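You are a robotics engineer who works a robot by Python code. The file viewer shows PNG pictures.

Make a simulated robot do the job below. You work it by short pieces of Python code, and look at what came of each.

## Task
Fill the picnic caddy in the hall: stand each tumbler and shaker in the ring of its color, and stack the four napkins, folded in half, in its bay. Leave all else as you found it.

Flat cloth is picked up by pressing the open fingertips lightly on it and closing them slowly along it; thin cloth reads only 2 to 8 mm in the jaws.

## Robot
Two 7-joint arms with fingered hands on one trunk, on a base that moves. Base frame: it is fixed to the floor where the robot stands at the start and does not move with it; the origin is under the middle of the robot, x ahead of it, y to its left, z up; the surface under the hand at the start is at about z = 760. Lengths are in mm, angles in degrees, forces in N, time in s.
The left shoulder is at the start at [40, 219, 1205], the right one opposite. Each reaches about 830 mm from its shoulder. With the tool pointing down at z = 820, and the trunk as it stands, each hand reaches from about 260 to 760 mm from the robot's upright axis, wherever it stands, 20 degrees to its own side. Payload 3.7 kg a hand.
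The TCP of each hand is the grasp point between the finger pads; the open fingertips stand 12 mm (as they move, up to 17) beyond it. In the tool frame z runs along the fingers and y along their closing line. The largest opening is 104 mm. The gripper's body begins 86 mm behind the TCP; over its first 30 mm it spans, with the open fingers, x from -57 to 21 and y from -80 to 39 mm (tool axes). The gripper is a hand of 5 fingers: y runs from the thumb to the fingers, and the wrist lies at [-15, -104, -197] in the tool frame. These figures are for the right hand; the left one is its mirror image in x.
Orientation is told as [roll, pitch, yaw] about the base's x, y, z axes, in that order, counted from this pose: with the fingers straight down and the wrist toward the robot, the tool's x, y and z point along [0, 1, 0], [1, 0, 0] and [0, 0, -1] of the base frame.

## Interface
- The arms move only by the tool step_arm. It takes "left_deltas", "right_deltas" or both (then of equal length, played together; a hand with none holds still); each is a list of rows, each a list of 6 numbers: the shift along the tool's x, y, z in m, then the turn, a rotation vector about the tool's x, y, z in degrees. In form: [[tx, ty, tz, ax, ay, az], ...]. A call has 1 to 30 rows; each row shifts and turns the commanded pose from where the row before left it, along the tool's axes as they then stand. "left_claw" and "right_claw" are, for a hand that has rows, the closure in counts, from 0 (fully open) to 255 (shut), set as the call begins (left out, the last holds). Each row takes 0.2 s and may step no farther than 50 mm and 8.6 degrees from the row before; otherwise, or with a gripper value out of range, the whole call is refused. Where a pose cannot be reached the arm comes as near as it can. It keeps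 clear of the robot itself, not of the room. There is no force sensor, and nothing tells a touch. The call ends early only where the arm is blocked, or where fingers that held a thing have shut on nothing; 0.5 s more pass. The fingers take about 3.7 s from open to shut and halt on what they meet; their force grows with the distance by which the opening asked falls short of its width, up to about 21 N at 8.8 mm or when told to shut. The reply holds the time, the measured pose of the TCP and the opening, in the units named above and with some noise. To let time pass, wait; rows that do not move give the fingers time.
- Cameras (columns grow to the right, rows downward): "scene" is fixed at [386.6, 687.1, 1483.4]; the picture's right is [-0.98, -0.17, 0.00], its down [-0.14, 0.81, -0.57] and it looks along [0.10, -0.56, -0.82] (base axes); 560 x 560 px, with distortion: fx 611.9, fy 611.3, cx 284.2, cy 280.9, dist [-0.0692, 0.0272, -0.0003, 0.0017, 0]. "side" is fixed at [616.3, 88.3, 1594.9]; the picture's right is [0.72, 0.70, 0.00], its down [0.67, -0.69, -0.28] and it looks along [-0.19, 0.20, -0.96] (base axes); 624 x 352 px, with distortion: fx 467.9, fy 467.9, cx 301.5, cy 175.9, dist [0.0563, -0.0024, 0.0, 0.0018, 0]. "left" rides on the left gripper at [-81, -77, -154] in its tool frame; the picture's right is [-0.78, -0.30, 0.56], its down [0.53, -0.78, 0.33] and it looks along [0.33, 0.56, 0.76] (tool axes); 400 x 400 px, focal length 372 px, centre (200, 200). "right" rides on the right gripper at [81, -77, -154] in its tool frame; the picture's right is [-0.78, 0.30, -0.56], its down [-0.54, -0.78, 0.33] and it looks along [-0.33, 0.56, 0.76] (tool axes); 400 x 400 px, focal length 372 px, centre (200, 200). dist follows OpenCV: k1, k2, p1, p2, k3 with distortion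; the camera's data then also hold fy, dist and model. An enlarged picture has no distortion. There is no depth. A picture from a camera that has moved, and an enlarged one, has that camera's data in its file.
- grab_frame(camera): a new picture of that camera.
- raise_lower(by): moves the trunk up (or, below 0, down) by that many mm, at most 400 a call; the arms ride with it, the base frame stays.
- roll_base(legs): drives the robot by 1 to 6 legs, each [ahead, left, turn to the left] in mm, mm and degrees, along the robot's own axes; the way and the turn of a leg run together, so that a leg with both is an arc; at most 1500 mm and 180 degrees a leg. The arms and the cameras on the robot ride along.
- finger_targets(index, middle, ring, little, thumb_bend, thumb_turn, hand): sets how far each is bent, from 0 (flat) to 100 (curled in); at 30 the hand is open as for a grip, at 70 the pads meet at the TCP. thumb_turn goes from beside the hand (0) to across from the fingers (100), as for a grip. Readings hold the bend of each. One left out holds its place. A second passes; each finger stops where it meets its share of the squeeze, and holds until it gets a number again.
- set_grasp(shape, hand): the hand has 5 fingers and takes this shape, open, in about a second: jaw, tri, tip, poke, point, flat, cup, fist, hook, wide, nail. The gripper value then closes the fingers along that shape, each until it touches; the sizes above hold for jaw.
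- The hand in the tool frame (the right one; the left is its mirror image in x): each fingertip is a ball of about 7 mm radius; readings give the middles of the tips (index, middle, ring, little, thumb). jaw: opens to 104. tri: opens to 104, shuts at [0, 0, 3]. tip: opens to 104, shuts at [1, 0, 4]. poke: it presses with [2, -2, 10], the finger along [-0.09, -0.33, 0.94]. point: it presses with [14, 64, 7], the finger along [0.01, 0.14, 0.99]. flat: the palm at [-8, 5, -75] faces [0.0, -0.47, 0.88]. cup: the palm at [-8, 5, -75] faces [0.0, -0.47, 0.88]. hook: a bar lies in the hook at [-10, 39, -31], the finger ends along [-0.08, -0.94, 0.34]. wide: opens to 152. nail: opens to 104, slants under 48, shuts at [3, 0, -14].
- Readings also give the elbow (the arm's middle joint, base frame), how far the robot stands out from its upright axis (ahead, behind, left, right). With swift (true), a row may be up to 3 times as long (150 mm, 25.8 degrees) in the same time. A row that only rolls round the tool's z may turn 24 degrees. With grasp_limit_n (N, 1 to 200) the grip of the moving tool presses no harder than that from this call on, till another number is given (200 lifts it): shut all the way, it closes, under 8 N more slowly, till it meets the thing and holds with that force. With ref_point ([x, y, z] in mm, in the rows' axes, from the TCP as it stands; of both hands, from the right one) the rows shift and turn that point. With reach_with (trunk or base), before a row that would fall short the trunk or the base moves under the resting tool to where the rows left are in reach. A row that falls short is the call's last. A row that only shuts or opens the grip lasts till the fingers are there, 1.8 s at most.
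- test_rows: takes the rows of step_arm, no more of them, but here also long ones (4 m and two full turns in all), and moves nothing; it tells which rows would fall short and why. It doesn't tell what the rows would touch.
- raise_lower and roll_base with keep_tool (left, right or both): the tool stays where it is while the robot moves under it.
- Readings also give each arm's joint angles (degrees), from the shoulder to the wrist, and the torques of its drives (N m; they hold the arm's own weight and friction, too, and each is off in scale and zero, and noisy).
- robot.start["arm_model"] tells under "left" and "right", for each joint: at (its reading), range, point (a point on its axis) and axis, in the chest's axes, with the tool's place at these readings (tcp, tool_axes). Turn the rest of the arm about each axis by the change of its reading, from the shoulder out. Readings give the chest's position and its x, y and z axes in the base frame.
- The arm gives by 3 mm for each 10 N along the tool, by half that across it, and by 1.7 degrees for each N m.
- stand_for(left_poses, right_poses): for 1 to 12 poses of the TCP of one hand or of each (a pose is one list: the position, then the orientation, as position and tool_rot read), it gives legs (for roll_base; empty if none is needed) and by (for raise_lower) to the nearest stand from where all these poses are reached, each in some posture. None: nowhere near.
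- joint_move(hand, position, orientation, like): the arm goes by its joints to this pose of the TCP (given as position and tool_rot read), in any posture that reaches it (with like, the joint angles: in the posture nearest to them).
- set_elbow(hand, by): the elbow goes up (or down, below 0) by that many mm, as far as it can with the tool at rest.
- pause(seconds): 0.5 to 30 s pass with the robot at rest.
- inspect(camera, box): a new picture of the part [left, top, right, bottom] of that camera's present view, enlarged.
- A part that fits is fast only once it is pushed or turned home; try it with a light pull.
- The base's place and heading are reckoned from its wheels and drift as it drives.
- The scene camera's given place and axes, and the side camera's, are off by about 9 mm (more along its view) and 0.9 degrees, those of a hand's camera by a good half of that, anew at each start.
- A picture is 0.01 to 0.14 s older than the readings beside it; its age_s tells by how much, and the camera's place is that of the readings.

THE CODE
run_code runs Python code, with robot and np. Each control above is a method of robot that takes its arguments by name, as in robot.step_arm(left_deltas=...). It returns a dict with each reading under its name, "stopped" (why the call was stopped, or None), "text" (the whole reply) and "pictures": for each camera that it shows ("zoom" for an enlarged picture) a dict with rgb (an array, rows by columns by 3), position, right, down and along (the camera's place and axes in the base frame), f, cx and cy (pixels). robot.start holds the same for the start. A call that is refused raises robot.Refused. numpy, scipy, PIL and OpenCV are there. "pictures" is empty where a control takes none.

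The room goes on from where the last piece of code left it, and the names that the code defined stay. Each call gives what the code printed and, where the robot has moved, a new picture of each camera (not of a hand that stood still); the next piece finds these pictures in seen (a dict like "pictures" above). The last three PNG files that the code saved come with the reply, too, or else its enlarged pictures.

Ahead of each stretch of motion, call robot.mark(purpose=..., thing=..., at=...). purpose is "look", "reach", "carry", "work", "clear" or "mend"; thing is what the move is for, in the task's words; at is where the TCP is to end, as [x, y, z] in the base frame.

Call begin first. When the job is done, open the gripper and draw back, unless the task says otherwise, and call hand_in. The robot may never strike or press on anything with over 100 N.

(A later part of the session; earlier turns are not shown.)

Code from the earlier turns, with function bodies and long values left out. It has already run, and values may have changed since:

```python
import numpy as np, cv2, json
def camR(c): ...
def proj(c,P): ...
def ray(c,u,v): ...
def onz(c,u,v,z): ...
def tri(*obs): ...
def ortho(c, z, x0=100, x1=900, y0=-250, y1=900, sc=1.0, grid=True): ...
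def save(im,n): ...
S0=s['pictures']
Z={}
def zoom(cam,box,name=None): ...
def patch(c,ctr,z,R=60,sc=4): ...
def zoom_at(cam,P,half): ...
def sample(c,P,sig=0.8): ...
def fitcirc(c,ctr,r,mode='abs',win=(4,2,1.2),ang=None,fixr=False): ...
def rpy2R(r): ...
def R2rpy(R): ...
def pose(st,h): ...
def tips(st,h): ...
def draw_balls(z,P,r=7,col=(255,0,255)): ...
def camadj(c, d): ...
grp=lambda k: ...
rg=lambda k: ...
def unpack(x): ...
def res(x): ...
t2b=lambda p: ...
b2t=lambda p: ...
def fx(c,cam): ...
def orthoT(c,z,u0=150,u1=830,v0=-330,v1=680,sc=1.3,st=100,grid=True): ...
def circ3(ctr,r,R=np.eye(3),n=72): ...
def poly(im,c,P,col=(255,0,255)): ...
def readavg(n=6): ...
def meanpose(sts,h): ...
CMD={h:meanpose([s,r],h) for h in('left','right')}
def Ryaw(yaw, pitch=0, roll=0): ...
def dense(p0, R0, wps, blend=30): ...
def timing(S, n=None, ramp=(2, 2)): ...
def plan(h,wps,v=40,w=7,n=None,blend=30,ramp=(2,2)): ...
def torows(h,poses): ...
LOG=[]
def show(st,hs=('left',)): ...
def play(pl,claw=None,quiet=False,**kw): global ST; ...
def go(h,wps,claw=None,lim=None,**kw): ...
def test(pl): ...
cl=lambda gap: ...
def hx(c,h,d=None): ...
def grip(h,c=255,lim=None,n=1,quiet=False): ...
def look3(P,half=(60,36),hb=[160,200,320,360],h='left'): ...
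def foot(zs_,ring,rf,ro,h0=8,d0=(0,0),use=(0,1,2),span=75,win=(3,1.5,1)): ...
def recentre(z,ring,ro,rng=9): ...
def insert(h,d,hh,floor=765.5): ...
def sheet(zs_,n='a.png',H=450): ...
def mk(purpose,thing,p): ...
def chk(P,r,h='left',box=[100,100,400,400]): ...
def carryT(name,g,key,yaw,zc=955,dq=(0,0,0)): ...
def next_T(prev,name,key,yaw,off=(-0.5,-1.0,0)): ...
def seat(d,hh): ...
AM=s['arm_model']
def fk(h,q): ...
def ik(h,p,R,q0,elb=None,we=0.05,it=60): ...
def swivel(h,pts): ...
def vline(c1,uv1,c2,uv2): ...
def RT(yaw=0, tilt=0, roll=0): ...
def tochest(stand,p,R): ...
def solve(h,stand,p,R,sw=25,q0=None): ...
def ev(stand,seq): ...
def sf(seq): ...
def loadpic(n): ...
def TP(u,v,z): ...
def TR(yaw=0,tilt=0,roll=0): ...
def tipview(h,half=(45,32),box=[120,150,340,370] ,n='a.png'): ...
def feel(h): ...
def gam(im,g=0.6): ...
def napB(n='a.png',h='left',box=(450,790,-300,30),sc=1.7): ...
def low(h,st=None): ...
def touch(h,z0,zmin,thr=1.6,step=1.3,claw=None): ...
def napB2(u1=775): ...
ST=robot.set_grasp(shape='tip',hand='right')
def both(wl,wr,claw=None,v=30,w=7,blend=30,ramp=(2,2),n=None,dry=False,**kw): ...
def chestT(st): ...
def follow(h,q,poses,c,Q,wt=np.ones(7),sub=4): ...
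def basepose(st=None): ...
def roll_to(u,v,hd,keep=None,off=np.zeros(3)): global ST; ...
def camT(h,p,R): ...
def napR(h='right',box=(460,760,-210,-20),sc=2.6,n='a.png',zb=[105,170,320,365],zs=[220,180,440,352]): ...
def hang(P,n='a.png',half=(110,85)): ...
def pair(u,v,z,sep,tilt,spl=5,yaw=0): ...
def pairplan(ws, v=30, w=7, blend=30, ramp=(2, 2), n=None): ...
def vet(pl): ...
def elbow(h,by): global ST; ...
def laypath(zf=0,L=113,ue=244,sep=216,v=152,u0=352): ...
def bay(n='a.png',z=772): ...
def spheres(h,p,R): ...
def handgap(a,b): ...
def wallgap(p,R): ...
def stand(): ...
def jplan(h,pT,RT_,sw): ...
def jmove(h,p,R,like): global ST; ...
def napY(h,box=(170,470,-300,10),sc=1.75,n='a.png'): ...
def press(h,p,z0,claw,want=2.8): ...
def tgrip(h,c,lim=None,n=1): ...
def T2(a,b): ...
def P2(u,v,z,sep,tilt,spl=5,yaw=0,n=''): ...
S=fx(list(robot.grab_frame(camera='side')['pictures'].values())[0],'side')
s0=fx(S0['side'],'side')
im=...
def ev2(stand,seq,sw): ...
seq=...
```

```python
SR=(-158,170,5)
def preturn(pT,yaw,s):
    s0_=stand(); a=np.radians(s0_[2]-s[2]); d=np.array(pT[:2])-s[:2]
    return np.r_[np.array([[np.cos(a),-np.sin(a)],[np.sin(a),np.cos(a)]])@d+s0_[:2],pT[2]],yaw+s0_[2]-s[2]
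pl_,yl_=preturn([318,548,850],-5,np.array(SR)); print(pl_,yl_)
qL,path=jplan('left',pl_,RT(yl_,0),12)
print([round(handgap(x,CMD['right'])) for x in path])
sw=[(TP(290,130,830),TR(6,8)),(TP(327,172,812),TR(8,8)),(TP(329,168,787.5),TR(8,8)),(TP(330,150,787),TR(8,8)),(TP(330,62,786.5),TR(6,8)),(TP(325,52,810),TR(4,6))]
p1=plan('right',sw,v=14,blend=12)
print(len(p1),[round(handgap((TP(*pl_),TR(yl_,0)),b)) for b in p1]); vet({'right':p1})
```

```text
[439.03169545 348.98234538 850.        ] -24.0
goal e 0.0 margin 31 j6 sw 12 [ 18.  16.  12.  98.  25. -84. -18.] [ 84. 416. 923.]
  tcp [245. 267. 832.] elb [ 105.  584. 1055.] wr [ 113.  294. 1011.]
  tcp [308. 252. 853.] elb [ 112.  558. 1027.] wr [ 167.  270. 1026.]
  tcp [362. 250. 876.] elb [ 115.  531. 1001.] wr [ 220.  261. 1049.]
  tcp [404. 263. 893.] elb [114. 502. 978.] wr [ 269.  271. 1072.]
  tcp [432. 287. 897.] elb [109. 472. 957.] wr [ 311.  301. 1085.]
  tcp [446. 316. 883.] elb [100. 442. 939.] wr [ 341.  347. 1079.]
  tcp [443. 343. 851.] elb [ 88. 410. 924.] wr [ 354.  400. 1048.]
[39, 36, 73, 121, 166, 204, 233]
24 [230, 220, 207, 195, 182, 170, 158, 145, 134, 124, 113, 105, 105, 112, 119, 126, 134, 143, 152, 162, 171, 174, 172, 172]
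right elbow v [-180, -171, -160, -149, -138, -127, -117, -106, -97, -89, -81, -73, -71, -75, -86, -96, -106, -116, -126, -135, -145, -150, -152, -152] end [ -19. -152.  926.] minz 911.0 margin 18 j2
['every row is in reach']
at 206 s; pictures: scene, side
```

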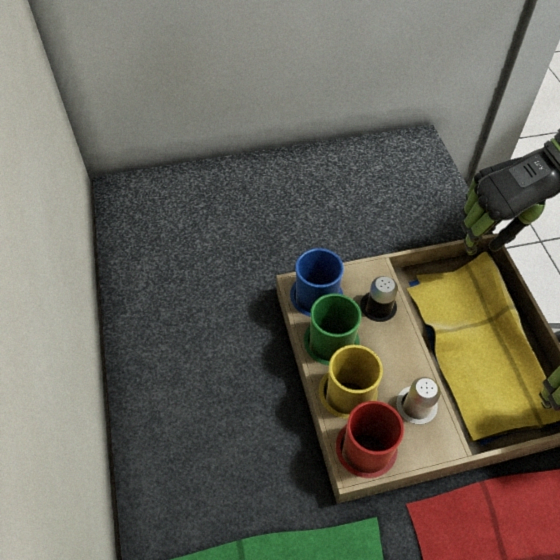

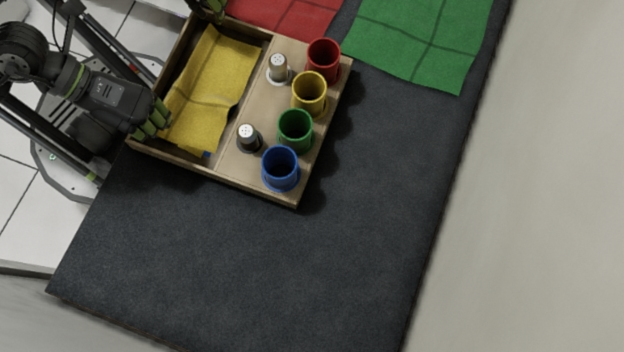

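```python
pl_,yl_=preturn([310,556,866],-5,np.array(SR))
qL,path=jplan('left',pl_,RT(yl_,0),12)
mk('reach','red napkin',TP(*pl_))
jmove('left',TP(*pl_),TR(yl_,0),qL)
mk('work','yellow napkin',sw[-2][0])
p1=plan('right',sw[:3],v=26,blend=12,ramp=(1,2))
play({'right':p1},{'right':cl(4)}); print(low('right'))
tipview('right')
```

```text
goal e 0.0 margin 28 j6 sw 12 [ 18.  17.  14. 101.  27. -87. -18.] [ 86. 421. 925.]
  tcp [245. 267. 832.] elb [ 105.  584. 1055.] wr [ 113.  294. 1011.]
  tcp [308. 253. 855.] elb [ 112.  559. 1028.] wr [ 167.  270. 1028.]
  tcp [361. 253. 881.] elb [ 115.  532. 1003.] wr [ 219.  262. 1054.]
  tcp [402. 268. 900.] elb [115. 504. 980.] wr [ 268.  274. 1079.]
  tcp [429. 294. 907.] elb [110. 475. 960.] wr [ 308.  306. 1095.]
  tcp [441. 324. 896.] elb [102. 446. 942.] wr [ 337.  354. 1092.]
  tcp [438. 353. 867.] elb [ 90. 415. 926.] wr [ 349.  410. 1064.]
t=208.9 left T[434.  359.5 866. ] rot[-0.1, -0.1, -1.1] err[-0.1  0.4  0. ] [-0.1 -0.1 -0.1] gap 24.0 elbT[ 85. 424. 926.] stop=None
left swivel 14
t=211.2 right T[328.7 168.6 788.9] rot[0.4, -7.8, 30.6] err[-0.3  0.6  1.4] [ 0.2  0.4 -0.3] gap 5.7 elbT[ 16. -93. 936.] stop=None
bottoms idx 779.6 thumb 778.6
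at 211 s; pictures: scene, right, left, side, a.png
```

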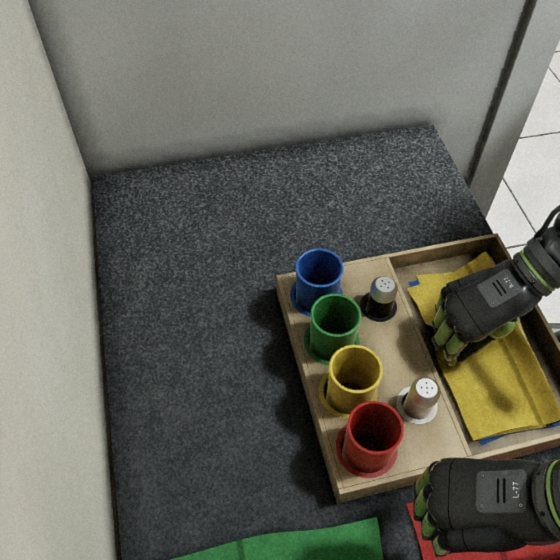

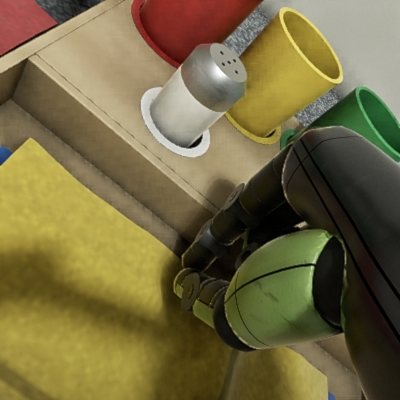

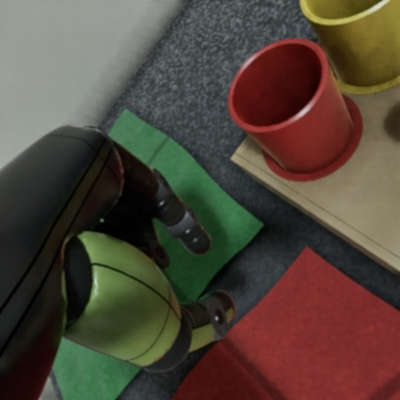

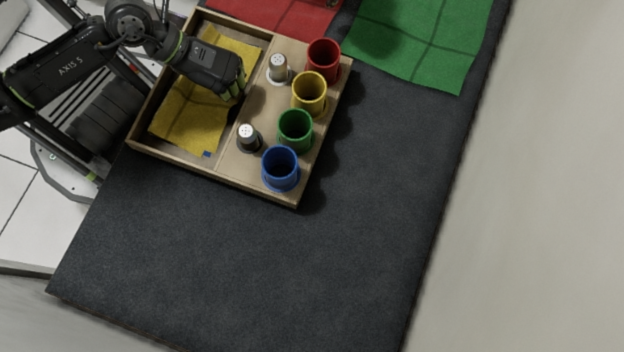

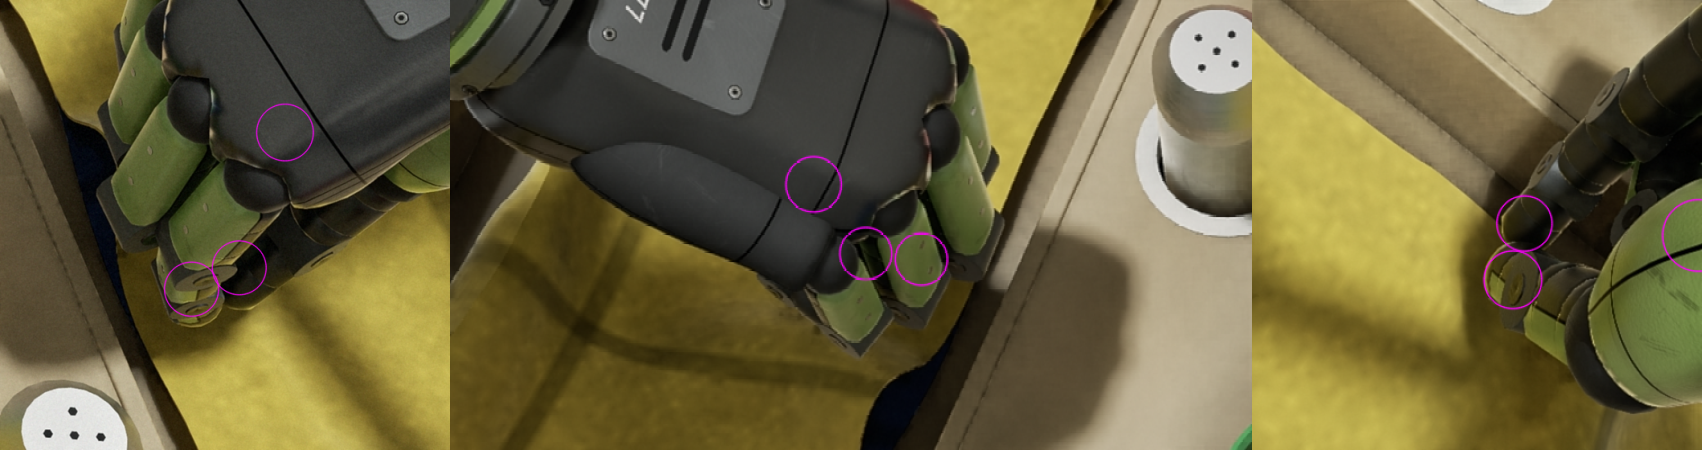

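```python
go('right',[(TP(330,150,785.5),TR(8,8)),(TP(330,66,785),TR(6,8)),(TP(326,56,806),TR(5,6)),(TP(318,60,845),TR(0,2))],claw=cl(4),v=13,blend=10,ramp=(1,2))
za,zc=bay('b.png',z=775); hang(TP(280,152,790))
```

```text
t=214.3 right T[318.5  60.4 846.7] rot[0.3, -2.2, 22.7] err[0.5 0.4 1.7] [ 0.4 -0.1 -0.3] gap 6.5 elbT[  15. -161.  948.] stop=None
at 214 s; pictures: scene, right, side, b.png, a.png
```

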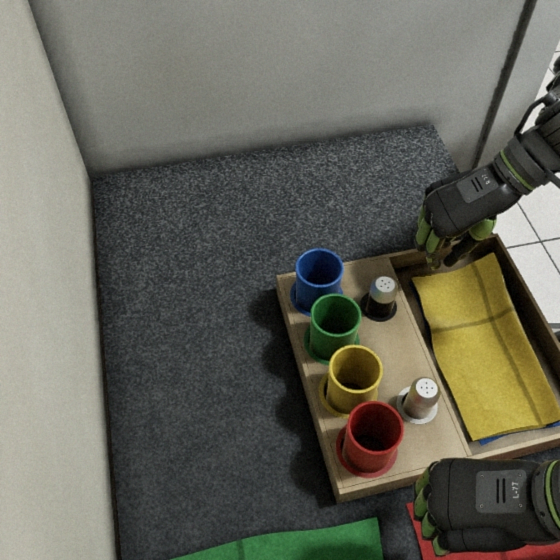

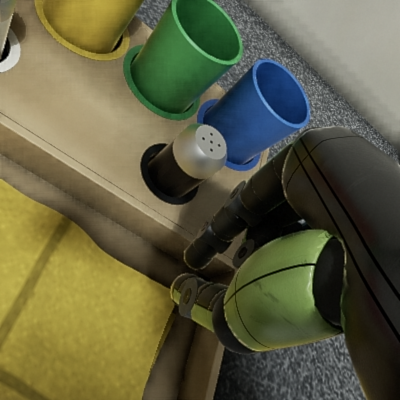

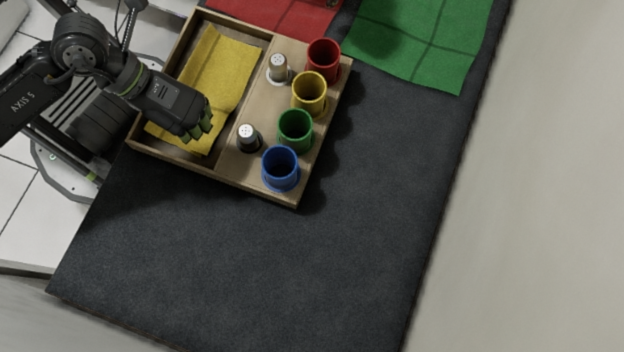

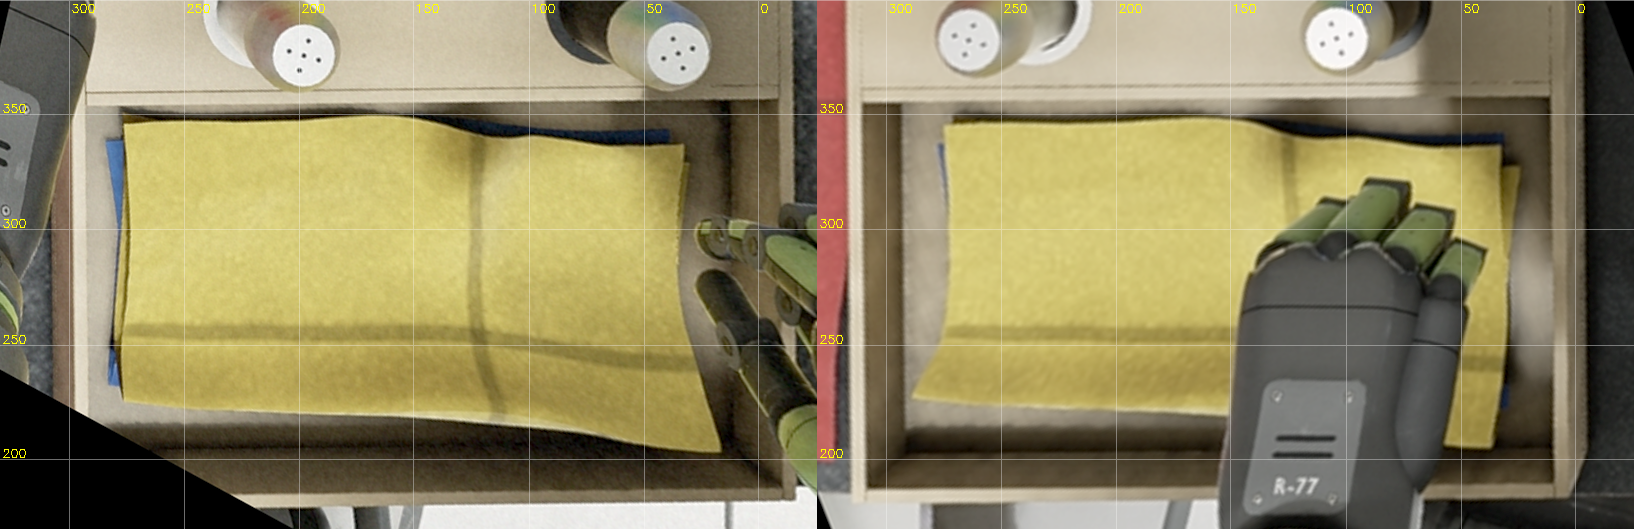

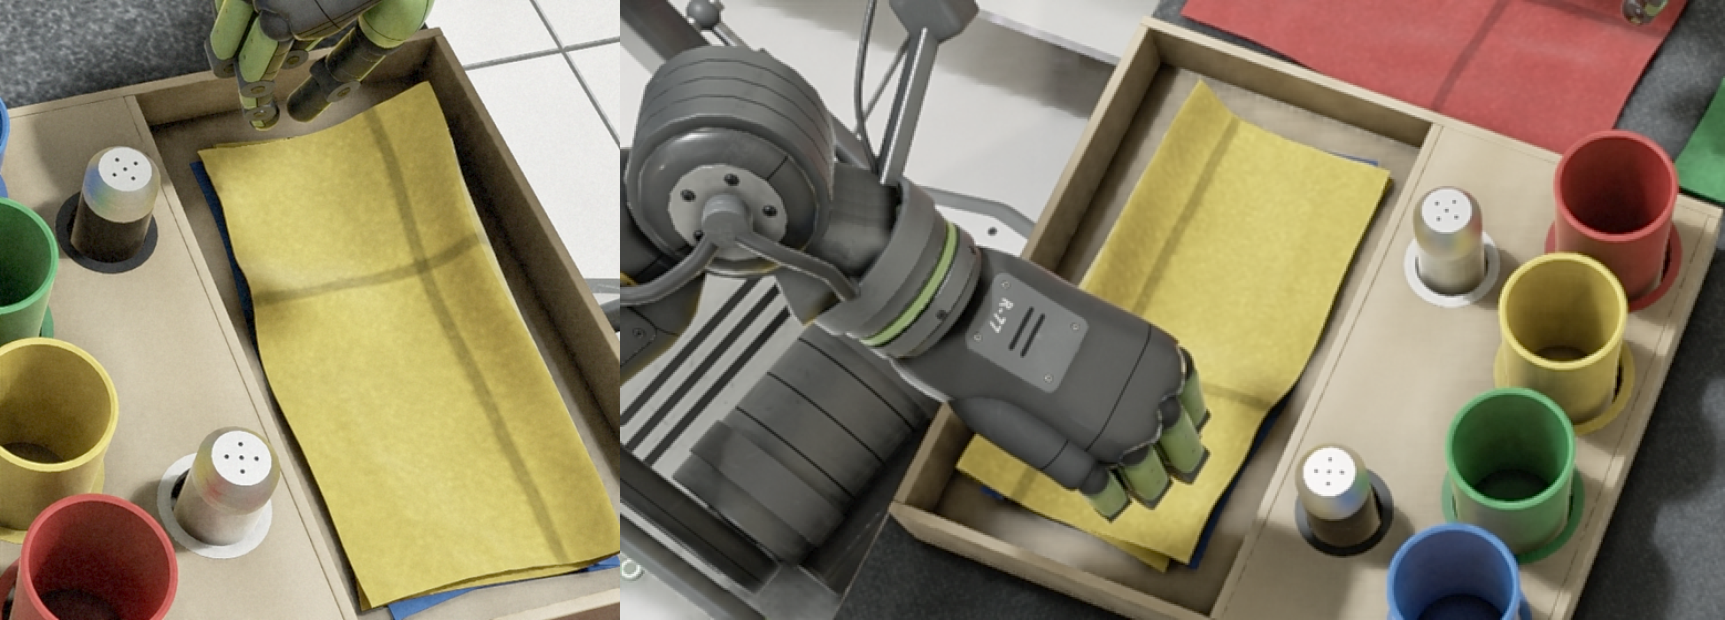

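```python
mk('reach','red napkin',TP(310,556,866))
roll_to(*SR)
def napL(box=(170,480,290,610),sc=1.7,n='a.png',z=761,cams=('scene','side','left','right')):
    ims=[];out={}
    for c in cams:
        if c=='scene': zz=fx(zoom('scene',[0,0,560,560]),'scene')
        elif c=='side': zz=fx(zoom('side',[0,0,624,352]),'side')
        else: zz=hx(zoom(c,[0,0,400,400]),c)
        out[c]=zz; im=gam(orthoT(zz,z,*box,sc,25),.65)
        for h in('left','right'):
            for t in b2t(tips(ST,h)[[0,4]]): cv2.drawMarker(im,(int((box[3]-t[1])*sc),int((box[1]-t[0])*sc)),(255,0,255),0,12,1)
        ims.append(im)
    save(np.vstack([np.hstack(ims[:2]),np.hstack(ims[2:])]) if len(ims)==4 else np.hstack(ims),n); return out
V=napL(box=(170,500,280,640),sc=2)
```

```text
leg [-28.9  17.   19. ] base T [-161.1  166.5    0. ] 5.1 None
t=216.2 left T[305.1 552.3 865.9] rot[-0.1, -0.1, 18.0] err[0. 0. 0.] [0. 0. 0.] gap 24.0 elbT[-47. 500. 926.] stop=None
t=216.2 right T[293.8 231.9 846.4] rot[0.3, -2.2, 41.9] err[0. 0. 0.] [0. 0. 0.] gap 6.5 elbT[ 80. -76. 948.] stop=None
at 216 s; pictures: scene, right, left, side, a.png
```

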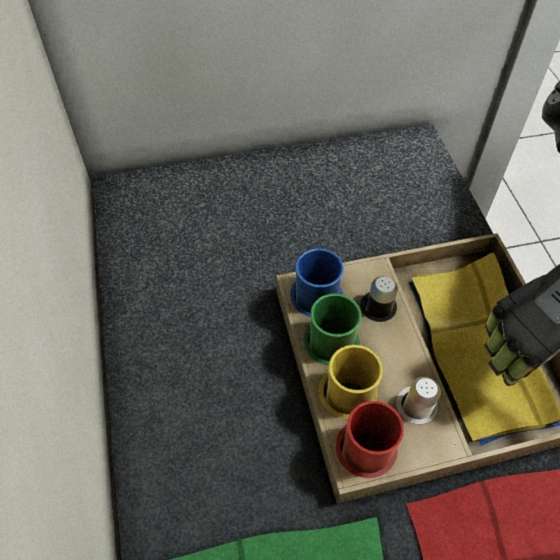

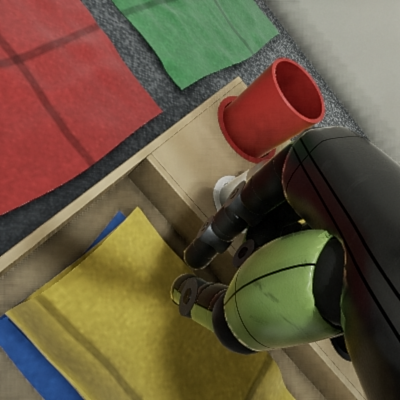

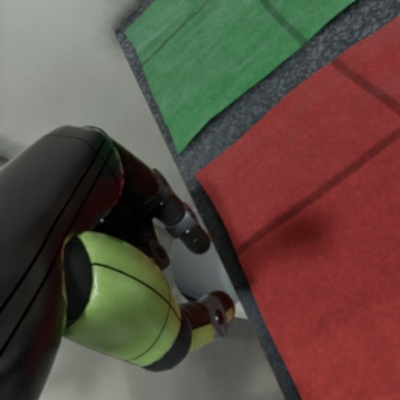

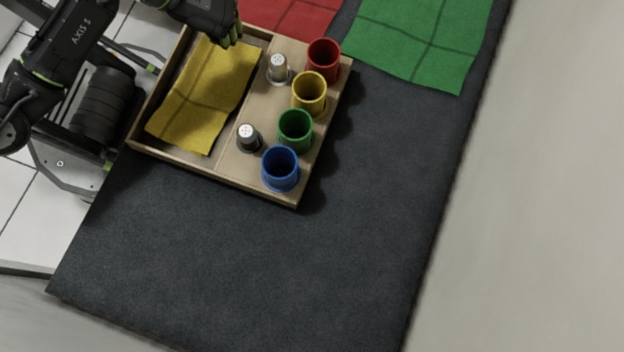

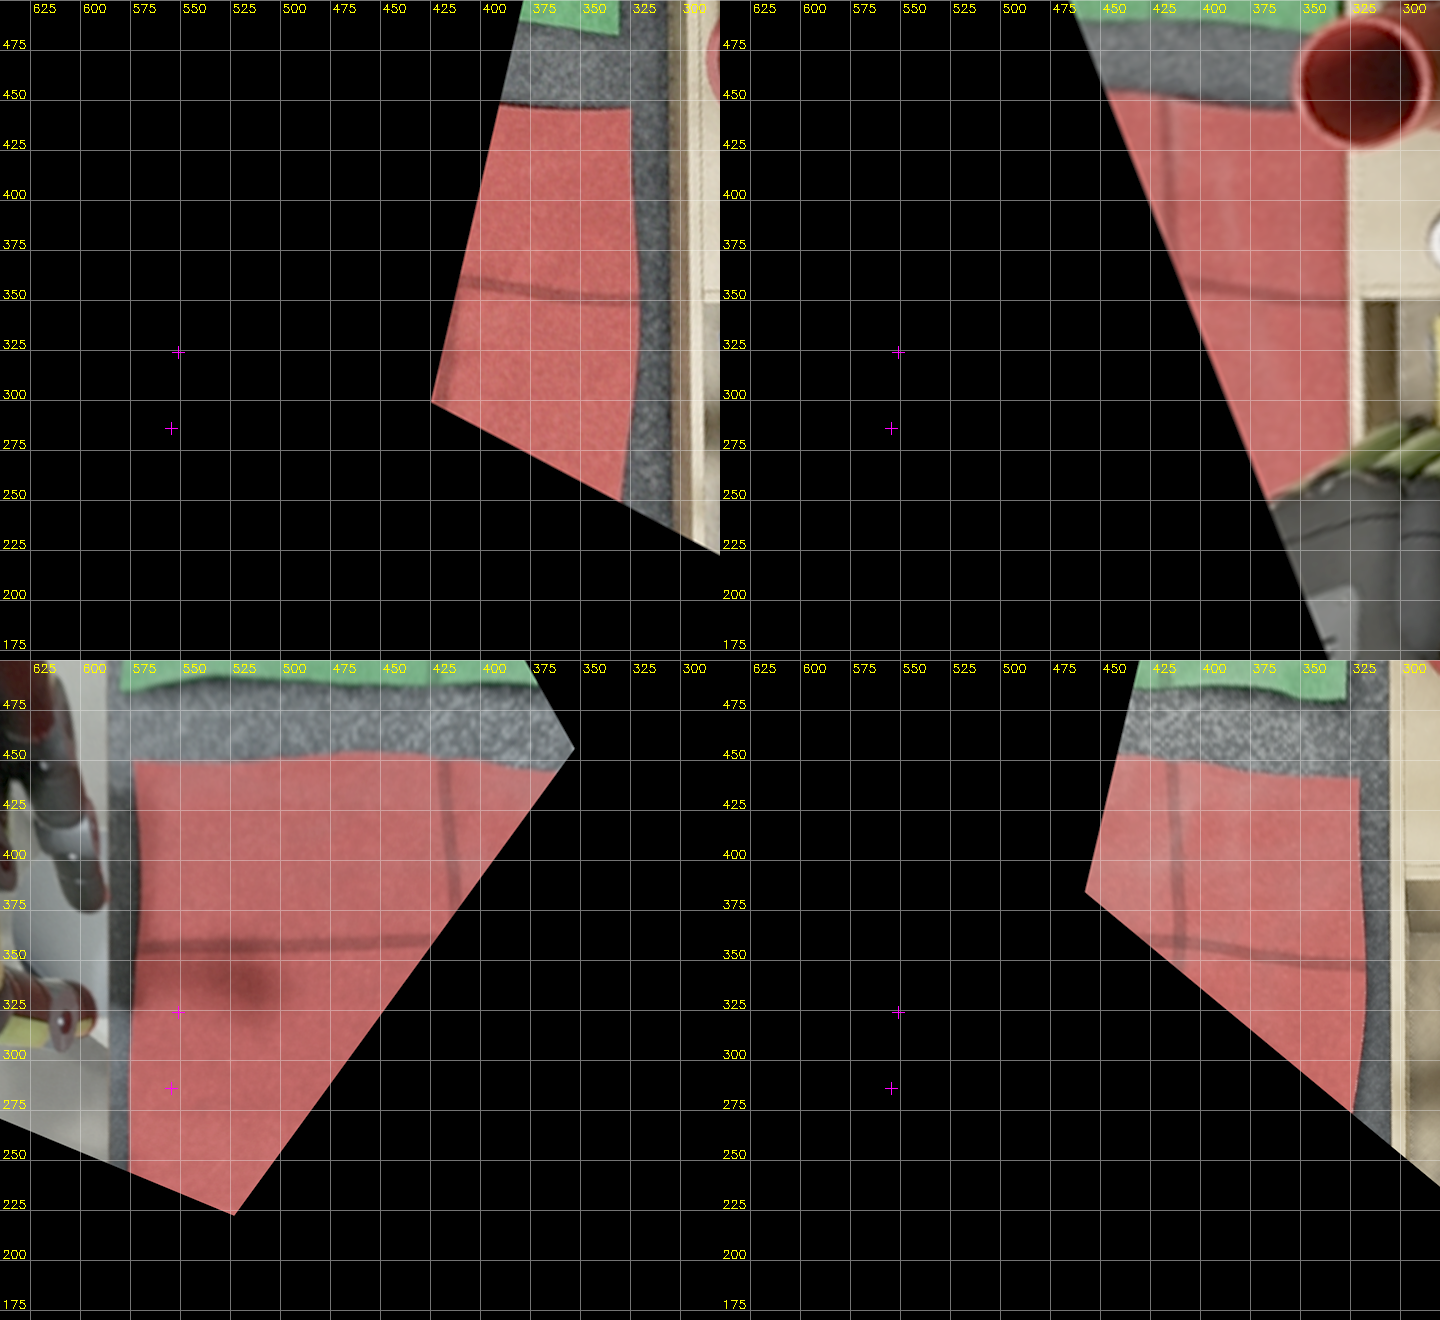

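```python
save(gam(orthoT(s0,761,170,300,290,400,4,10),.7),'b.png')
wl=[(TP(318,555,835),TR(-5,-1)),(TP(325,554,779),TR(-4,-1))]
wr=[(TP(305,305,842),TR(10,-0.3)),(TP(316,336,820),TR(5,-0.3)),(TP(317.5,337,779),TR(4,-0.3))]
pl=both(wl,wr,dry=True,v=22,blend=20)
ok=vet(pl); hg=[round(handgap(a,b)) for a,b in zip(pl['left'],pl['right'])]; print(hg)
if ok and min(hg)>10:
    mk('reach','red napkin',wl[-1][0])
    play(pl,{'left':cl(46),'right':cl(46)})
    for h in CMD: feel(h); print(low(h))
    V=napL(box=(230,480,290,600),sc=2.3)
```

```text
left elbow v [499, 498, 497, 495, 492, 489, 487, 485, 484] end [-47. 484. 919.] minz 919.0 margin 29 j6
right elbow v [-67, -48, -23, 2, 24, 43, 51, 53, 54] end [ 82.  54. 969.] minz 948.0 margin 10 j2
sep [314.7, 299.2, 279.3, 259.5, 240.7, 225.1, 218.1, 217.4, 217.1] cam 67.0
['every row is in reach']
[149, 129, 104, 79, 55, 35, 25, 23, 23]
t=218.5 left T[325.3 553.7 778.8] rot[0.0, 0.9, 19.0] err[ 0.3 -0.3 -0.2] [ 0.  -0.1  0. ] gap 46.3 elbT[-50. 484. 919.] stop=None
t=218.5 right T[317.9 336.6 779.2] rot[-0.2, 0.6, 27.1] err[ 0.4 -0.4  0.2] [-0.3  0.2  0.1] gap 45.9 elbT[ 122.   35. 1000.] stop=None
left cmd z 779.0 ez -0.2 [11.47, 4.03, 2.38, 5.6, 0.23, 0.73, -0.12] [[-0.2, 30.5, 3.9], [7.7, -4.1, -47.5], [-0.4, -30.7, 1.8]] [0.0, 0.9, 19.0] 46.3
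bottoms idx 767.4 thumb 770.5
right cmd z 779.0 ez 0.2 [16.93, -5.41, 5.02, 3.15, -0.86, 0.26, 0.05] [[0.4, 29.9, 3.4], [-8.7, -3.4, -46.9], [0.4, -31.2, 3.5]] [-0.2, 0.6, 27.1] 45.9
bottoms idx 768.5 thumb 769.0
at 218 s; pictures: scene, right, left, side, b.png, a.png
```

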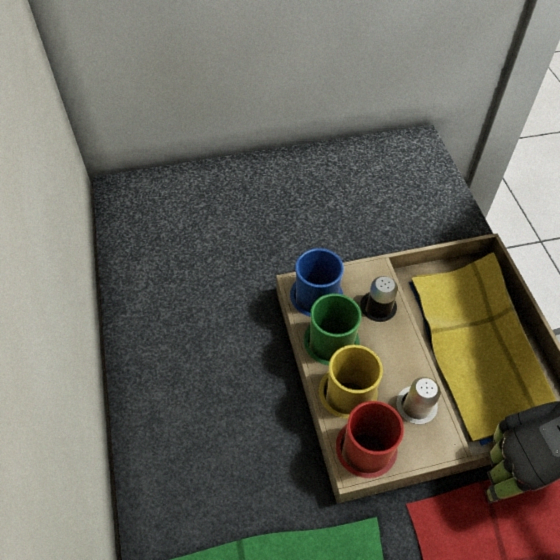

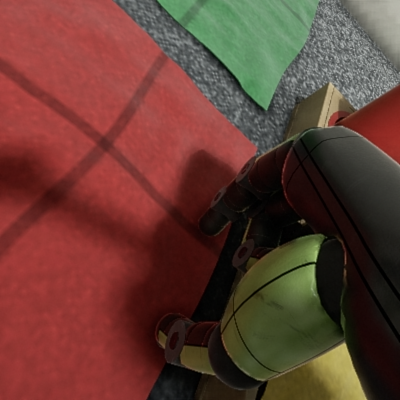

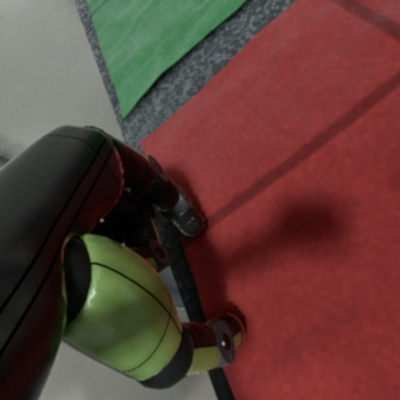

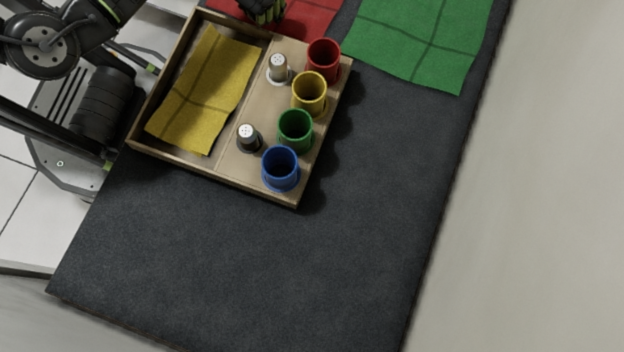

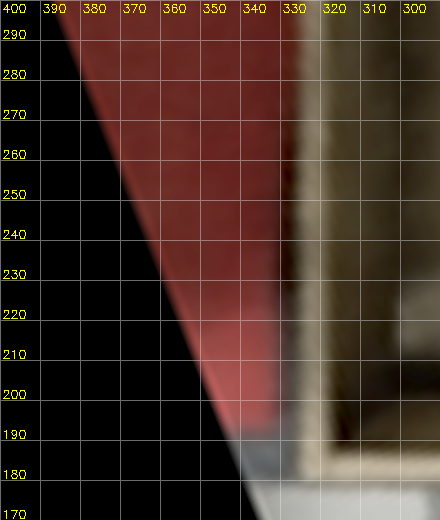

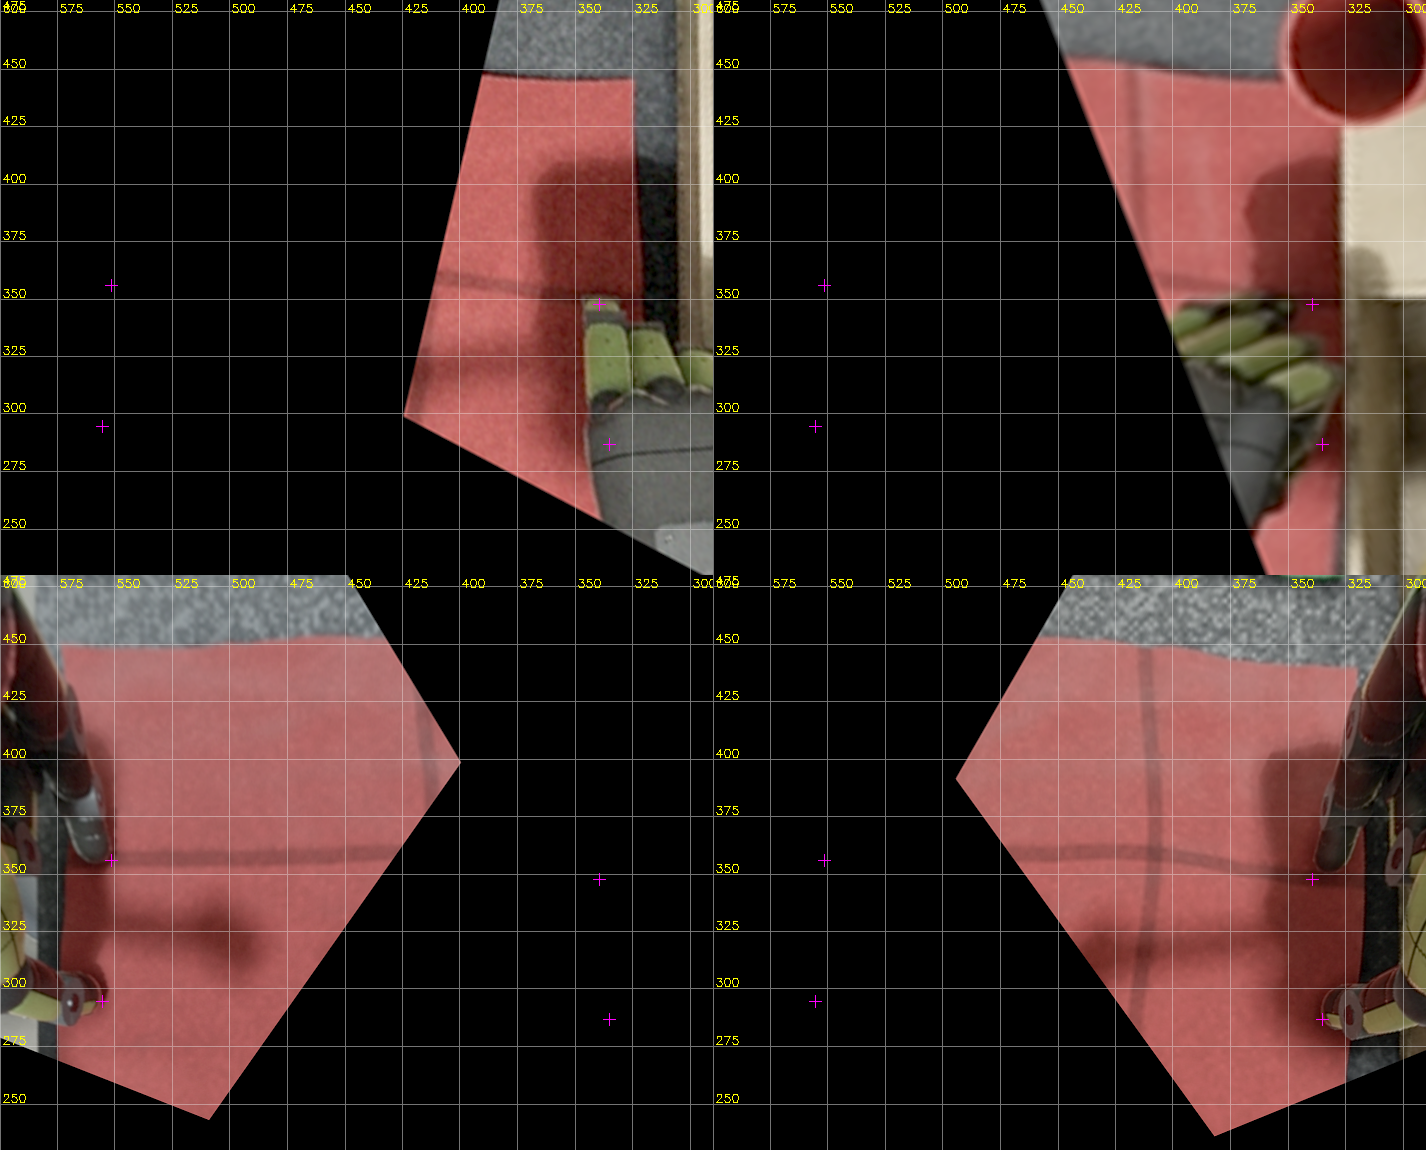

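```python
for s in LOG:
    if 106<s['time_s']<120 or 172<s['time_s']<184:
        h='left'; print(s['time_s'],b2t(s[h+'_position']).round(1),s[h+'_tool_rot'],s[h+'_finger_gap'],s[h+'_fingertips'][0],s[h+'_fingertips'][4],s[h+'_bend'][0],s[h+'_bend'][4],s[h+'_joint torques'][:6])
for s in LOG:
    if 139<s['time_s']<145:
        h='right'; print(s['time_s'],b2t(s[h+'_position']).round(1),s[h+'_tool_rot'],s[h+'_finger_gap'],s[h+'_fingertips'][0],s[h+'_fingertips'][4],s[h+'_bend'][0],s[h+'_bend'][4],s[h+'_joint torques'][:6])
```

```text
106.4 [669.6 -53.9 771.3] [-0.2, 4.8, 22.9] 43.4 [0.5, 28.0, 3.9] [-0.1, -29.4, 3.3] 53.0 53.0 [15.25, 0.78, 2.84, 3.75, -0.69, 0.63]
107.6 [681.5 -53.9 771.5] [-0.1, 4.8, 23.0] 43.7 [-0.9, 28.9, 3.6] [-0.1, -29.4, 3.3] 53.0 53.0 [15.72, 0.45, 2.52, 3.62, -0.63, 0.71]
109.4 [700.7 -53.8 771.8] [-0.1, 4.8, 23.0] 44.1 [-0.9, 28.9, 3.6] [-0.1, -29.4, 3.3] 53.0 53.0 [16.51, 0.07, 2.36, 4.13, -0.46, 0.75]
111.3 [641.3 -36.8 772.5] [-0.1, 0.9, 18.2] 44.3 [-0.9, 28.9, 3.6] [-0.1, -29.4, 3.3] 52.0 53.0 [14.99, 1.26, 3.74, 5.58, -0.54, 0.69]
112.5 [641.1 -37.1 772.4] [-0.2, 0.9, 18.2] 56.0 [-0.5, 35.9, 3.5] [-0.7, -37.4, 3.0] 47.0 49.0 [14.99, 0.49, 3.56, 5.27, -0.48, 0.56]
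113.3 [641.1 -37.2 769.6] [-0.2, 0.8, 18.2] 56.0 [-0.5, 35.9, 3.5] [-0.7, -37.4, 3.0] 47.0 49.0 [14.53, 1.13, 3.55, 5.12, -0.44, 0.61]
113.8 [641.3 -37.3 769.3] [-0.2, 0.7, 18.2] 55.8 [-0.5, 35.9, 3.5] [-0.7, -37.4, 3.0] 47.0 49.0 [13.82, 0.24, 3.07, 4.37, -0.48, 0.39]
114.2 [641.6 -37.5 769.1] [-0.2, 0.6, 18.2] 55.5 [-0.5, 35.9, 3.5] [-0.7, -37.4, 3.0] 48.0 49.0 [12.16, 1.43, 3.14, 3.55, -0.32, 0.29]
115.3 [641.8 -36.8 768.1] [-0.2, 0.7, 18.2] 31.1 [-1.4, 17.8, 1.6] [-0.7, -15.0, 1.0] 62.0 60.0 [12.61, 0.39, 2.92, 4.22, -0.09, 0.03]
116.4 [641.5 -37.2 767.9] [-0.2, 0.7, 18.2] 20.4 [-1.2, 12.4, 1.4] [-1.4, -10.3, 0.8] 68.0 64.0 [12.21, 0.8, 2.95, 4.49, -0.13, -0.06]
118.2 [642.3 -26.6 797.1] [-0.2, 0.8, 18.2] 14.6 [-1.4, 9.3, 1.8] [-0.7, -6.8, 1.2] 70.0 66.0 [15.32, 1.47, 3.77, 4.99, -0.46, 0.52]
174.3 [324.  -43.4 774.6] [0.1, 0.9, 19.8] 44.8 [0.5, 29.9, 3.9] [0.0, -30.9, 3.3] 52.0 54.0 [12.96, -4.92, 4.7, 4.61, -0.78, 0.25]
175.3 [322.6 -45.4 769.6] [0.0, 0.5, 19.9] 44.9 [0.6, 29.1, 4.1] [0.0, -30.9, 3.3] 52.0 53.0 [11.33, -3.72, 3.86, 2.88, -0.16, 0.32]
177.5 [322.9 -46.6 770.2] [-0.1, 0.5, 19.7] 27.7 [-0.3, 21.5, 3.9] [0.0, -22.5, 2.5] 58.0 59.0 [12.89, -4.27, 4.83, 3.31, -0.94, -0.14]
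178.2 [322.3 -46.5 769.6] [-0.1, 0.3, 19.8] 29.5 [-0.3, 21.5, 3.9] [0.4, -22.1, 3.5] 58.0 59.0 [11.03, -3.57, 3.94, 1.25, -0.01, 0.07]
179.5 [324.1 -45.9 768.4] [0.0, 0.3, 19.9] 17.6 [-0.4, 12.3, 2.6] [-1.1, -8.5, 0.9] 67.0 65.0 [10.34, -4.4, 3.62, 3.38, 0.23, -0.11]
180.7 [323.9 -46.4 769. ] [-0.1, 0.3, 19.9] 11.4 [-0.4, 10.0, 3.1] [-0.6, -6.7, 1.1] 67.0 67.0 [9.91, -4.42, 3.25, 2.43, 0.45, -0.14]
182.6 [321.7 -34.1 787.4] [0.2, -0.1, 14.9] 8.1 [-1.0, 7.7, 3.2] [-0.6, -6.7, 1.1] 70.0 68.0 [13.73, -3.5, 5.15, 3.83, -0.92, 0.21]
139.6 [ 604.3 -154.   771.6] [0.0, 1.1, 19.8] 57.0 [0.0, 36.0, 4.2] [0.2, -36.1, 3.2] 48.0 48.0 [21.22, -0.31, 3.75, 4.73, -0.06, 0.69]
140.3 [ 604.5 -154.6  768.4] [0.0, 1.1, 19.8] 56.9 [0.0, 36.0, 4.2] [0.2, -36.1, 3.2] 48.0 48.0 [20.92, -0.79, 3.29, 4.35, -0.04, 0.73]
140.7 [ 604.7 -154.7  768.2] [0.0, 1.0, 19.8] 56.6 [-0.1, 34.9, 4.2] [0.2, -36.1, 3.2] 48.0 48.0 [19.91, -0.52, 3.53, 3.92, 0.03, 0.63]
141.3 [ 604.4 -154.7  767.8] [0.0, 0.4, 19.8] 56.9 [0.2, 35.8, 3.9] [-0.4, -35.3, 3.2] 48.0 48.0 [19.17, -0.59, 3.03, 3.38, 0.02, 0.36]
142.4 [ 604.  -154.4  767.3] [0.0, 0.6, 19.8] 32.8 [1.3, 15.5, 1.9] [0.8, -20.5, 1.9] 64.0 57.0 [19.84, -0.49, 3.28, 4.39, -0.15, 0.77]
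143.3 [ 604.  -153.9  767.1] [-0.1, 0.6, 19.8] 20.0 [2.8, 9.1, 2.1] [1.2, -12.7, 0.8] 70.0 62.0 [20.15, 0.03, 3.38, 4.14, -0.08, 0.8]
144.4 [ 604.2 -154.   767.8] [0.0, 0.5, 19.8] 9.9 [2.0, 6.3, 2.8] [1.1, -11.2, 1.1] 71.0 66.0 [19.83, -0.13, 3.33, 3.66, -0.22, 0.55]
at 218 s; pictures: none, as the robot has not moved
```

```python
wl=[(TP(323.5,554,773),TR(-4,-1)),(TP(323.5,554,767.5),TR(-4,-1))]
wr=[(TP(315,339,773),TR(2.5,-0.3)),(TP(315,339,766.5),TR(2.5,-0.3))]
mk('reach','red napkin',wl[-1][0])
pl=both(wl,wr,dry=True,v=4,blend=3,ramp=(0,1)); print(len(pl['left']),[round(handgap(a,b)) for a,b in zip(pl['left'],pl['right'])])
play(pl,{'left':cl(46),'right':cl(46)})
for h in CMD: feel(h); print(low(h))
```

```text
4 [20, 18, 18, 18]
t=219.9 left T[324.9 554.1 770.4] rot[0.1, 0.4, 19.1] err[1.4 0.1 2.9] [ 0.3 -0.5  0.1] gap 45.0 elbT[-52. 483. 918.] stop=None
t=219.9 right T[315.3 338.5 766.5] rot[-0.1, 0.3, 25.6] err[ 0.3 -0.5  0. ] [-0.1 -0.   0.1] gap 45.9 elbT[ 132.   39. 1012.] stop=None
left cmd z 767.5 ez 2.9 [8.47, 3.63, 2.07, 4.03, 0.04, 0.14, -0.16] [[0.2, 29.3, 4.3], [7.7, -4.1, -47.5], [-0.4, -30.7, 1.8]] [0.1, 0.4, 19.1] 45.0
bottoms idx 758.9 thumb 761.8
right cmd z 766.5 ez 0.0 [17.44, -5.66, 5.54, 2.91, -0.83, 0.03, 0.04] [[0.4, 29.9, 3.4], [-8.7, -3.4, -46.9], [0.4, -31.2, 3.5]] [-0.1, 0.3, 25.6] 45.9
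bottoms idx 755.9 thumb 756.2
at 220 s; pictures: scene, right, left, side
```

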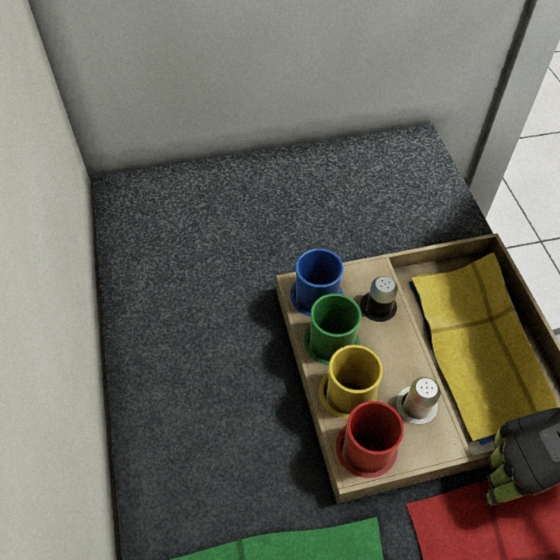

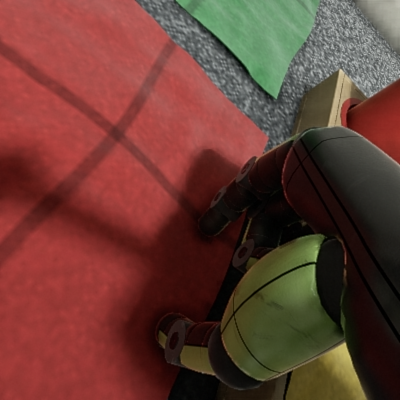

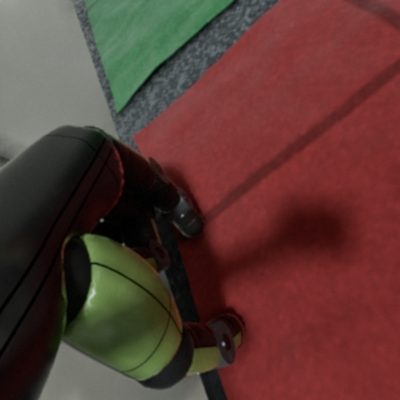

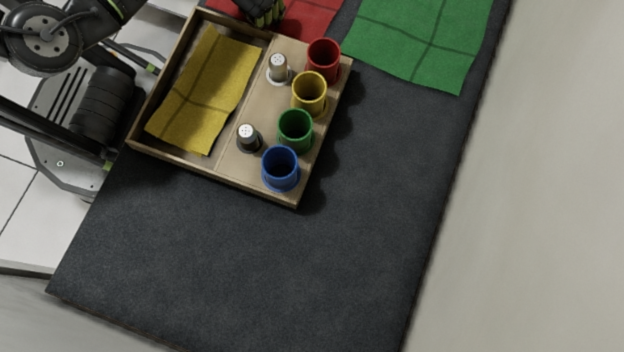

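```python
play({'left':[(TP(323.5,554,767.0),TR(-4,0.5))],'right':[(TP(315,339,763.3),TR(2.5,-0.3))]},{'left':cl(46),'right':cl(46)})
for h in CMD: feel(h); print(low(h))
sheet([zoom('left',[120,150,320,390]),zoom('right',[90,150,290,390])],'a.png',600)
```

```text
t=220.6 left T[323.8 554.2 770. ] rot[-0.1, -0.6, 19.2] err[0.3 0.2 3. ] [-0.1 -0.1  0.2] gap 46.0 elbT[-56. 482. 916.] stop=None
t=220.6 right T[315.6 339.3 766.4] rot[0.0, 0.4, 25.8] err[0.6 0.3 3.1] [-0.   0.1  0.3] gap 46.3 elbT[ 135.   39. 1016.] stop=None
left cmd z 767.0 ez 3.0 [8.68, 3.8, 1.74, 3.27, -0.17, 0.22, -0.1] [[0.1, 30.0, 4.4], [7.7, -4.1, -47.5], [-0.4, -30.7, 1.8]] [-0.1, -0.6, 19.2] 46.0
bottoms idx 758.9 thumb 760.9
right cmd z 763.3 ez 3.1 [15.27, -4.36, 4.33, 1.47, -0.13, 0.07, -0.05] [[0.4, 29.9, 3.4], [-8.7, -3.4, -46.9], [-0.7, -31.1, 3.2]] [0.0, 0.4, 25.8] 46.3
bottoms idx 755.8 thumb 756.4
at 221 s; pictures: scene, side, a.png
```

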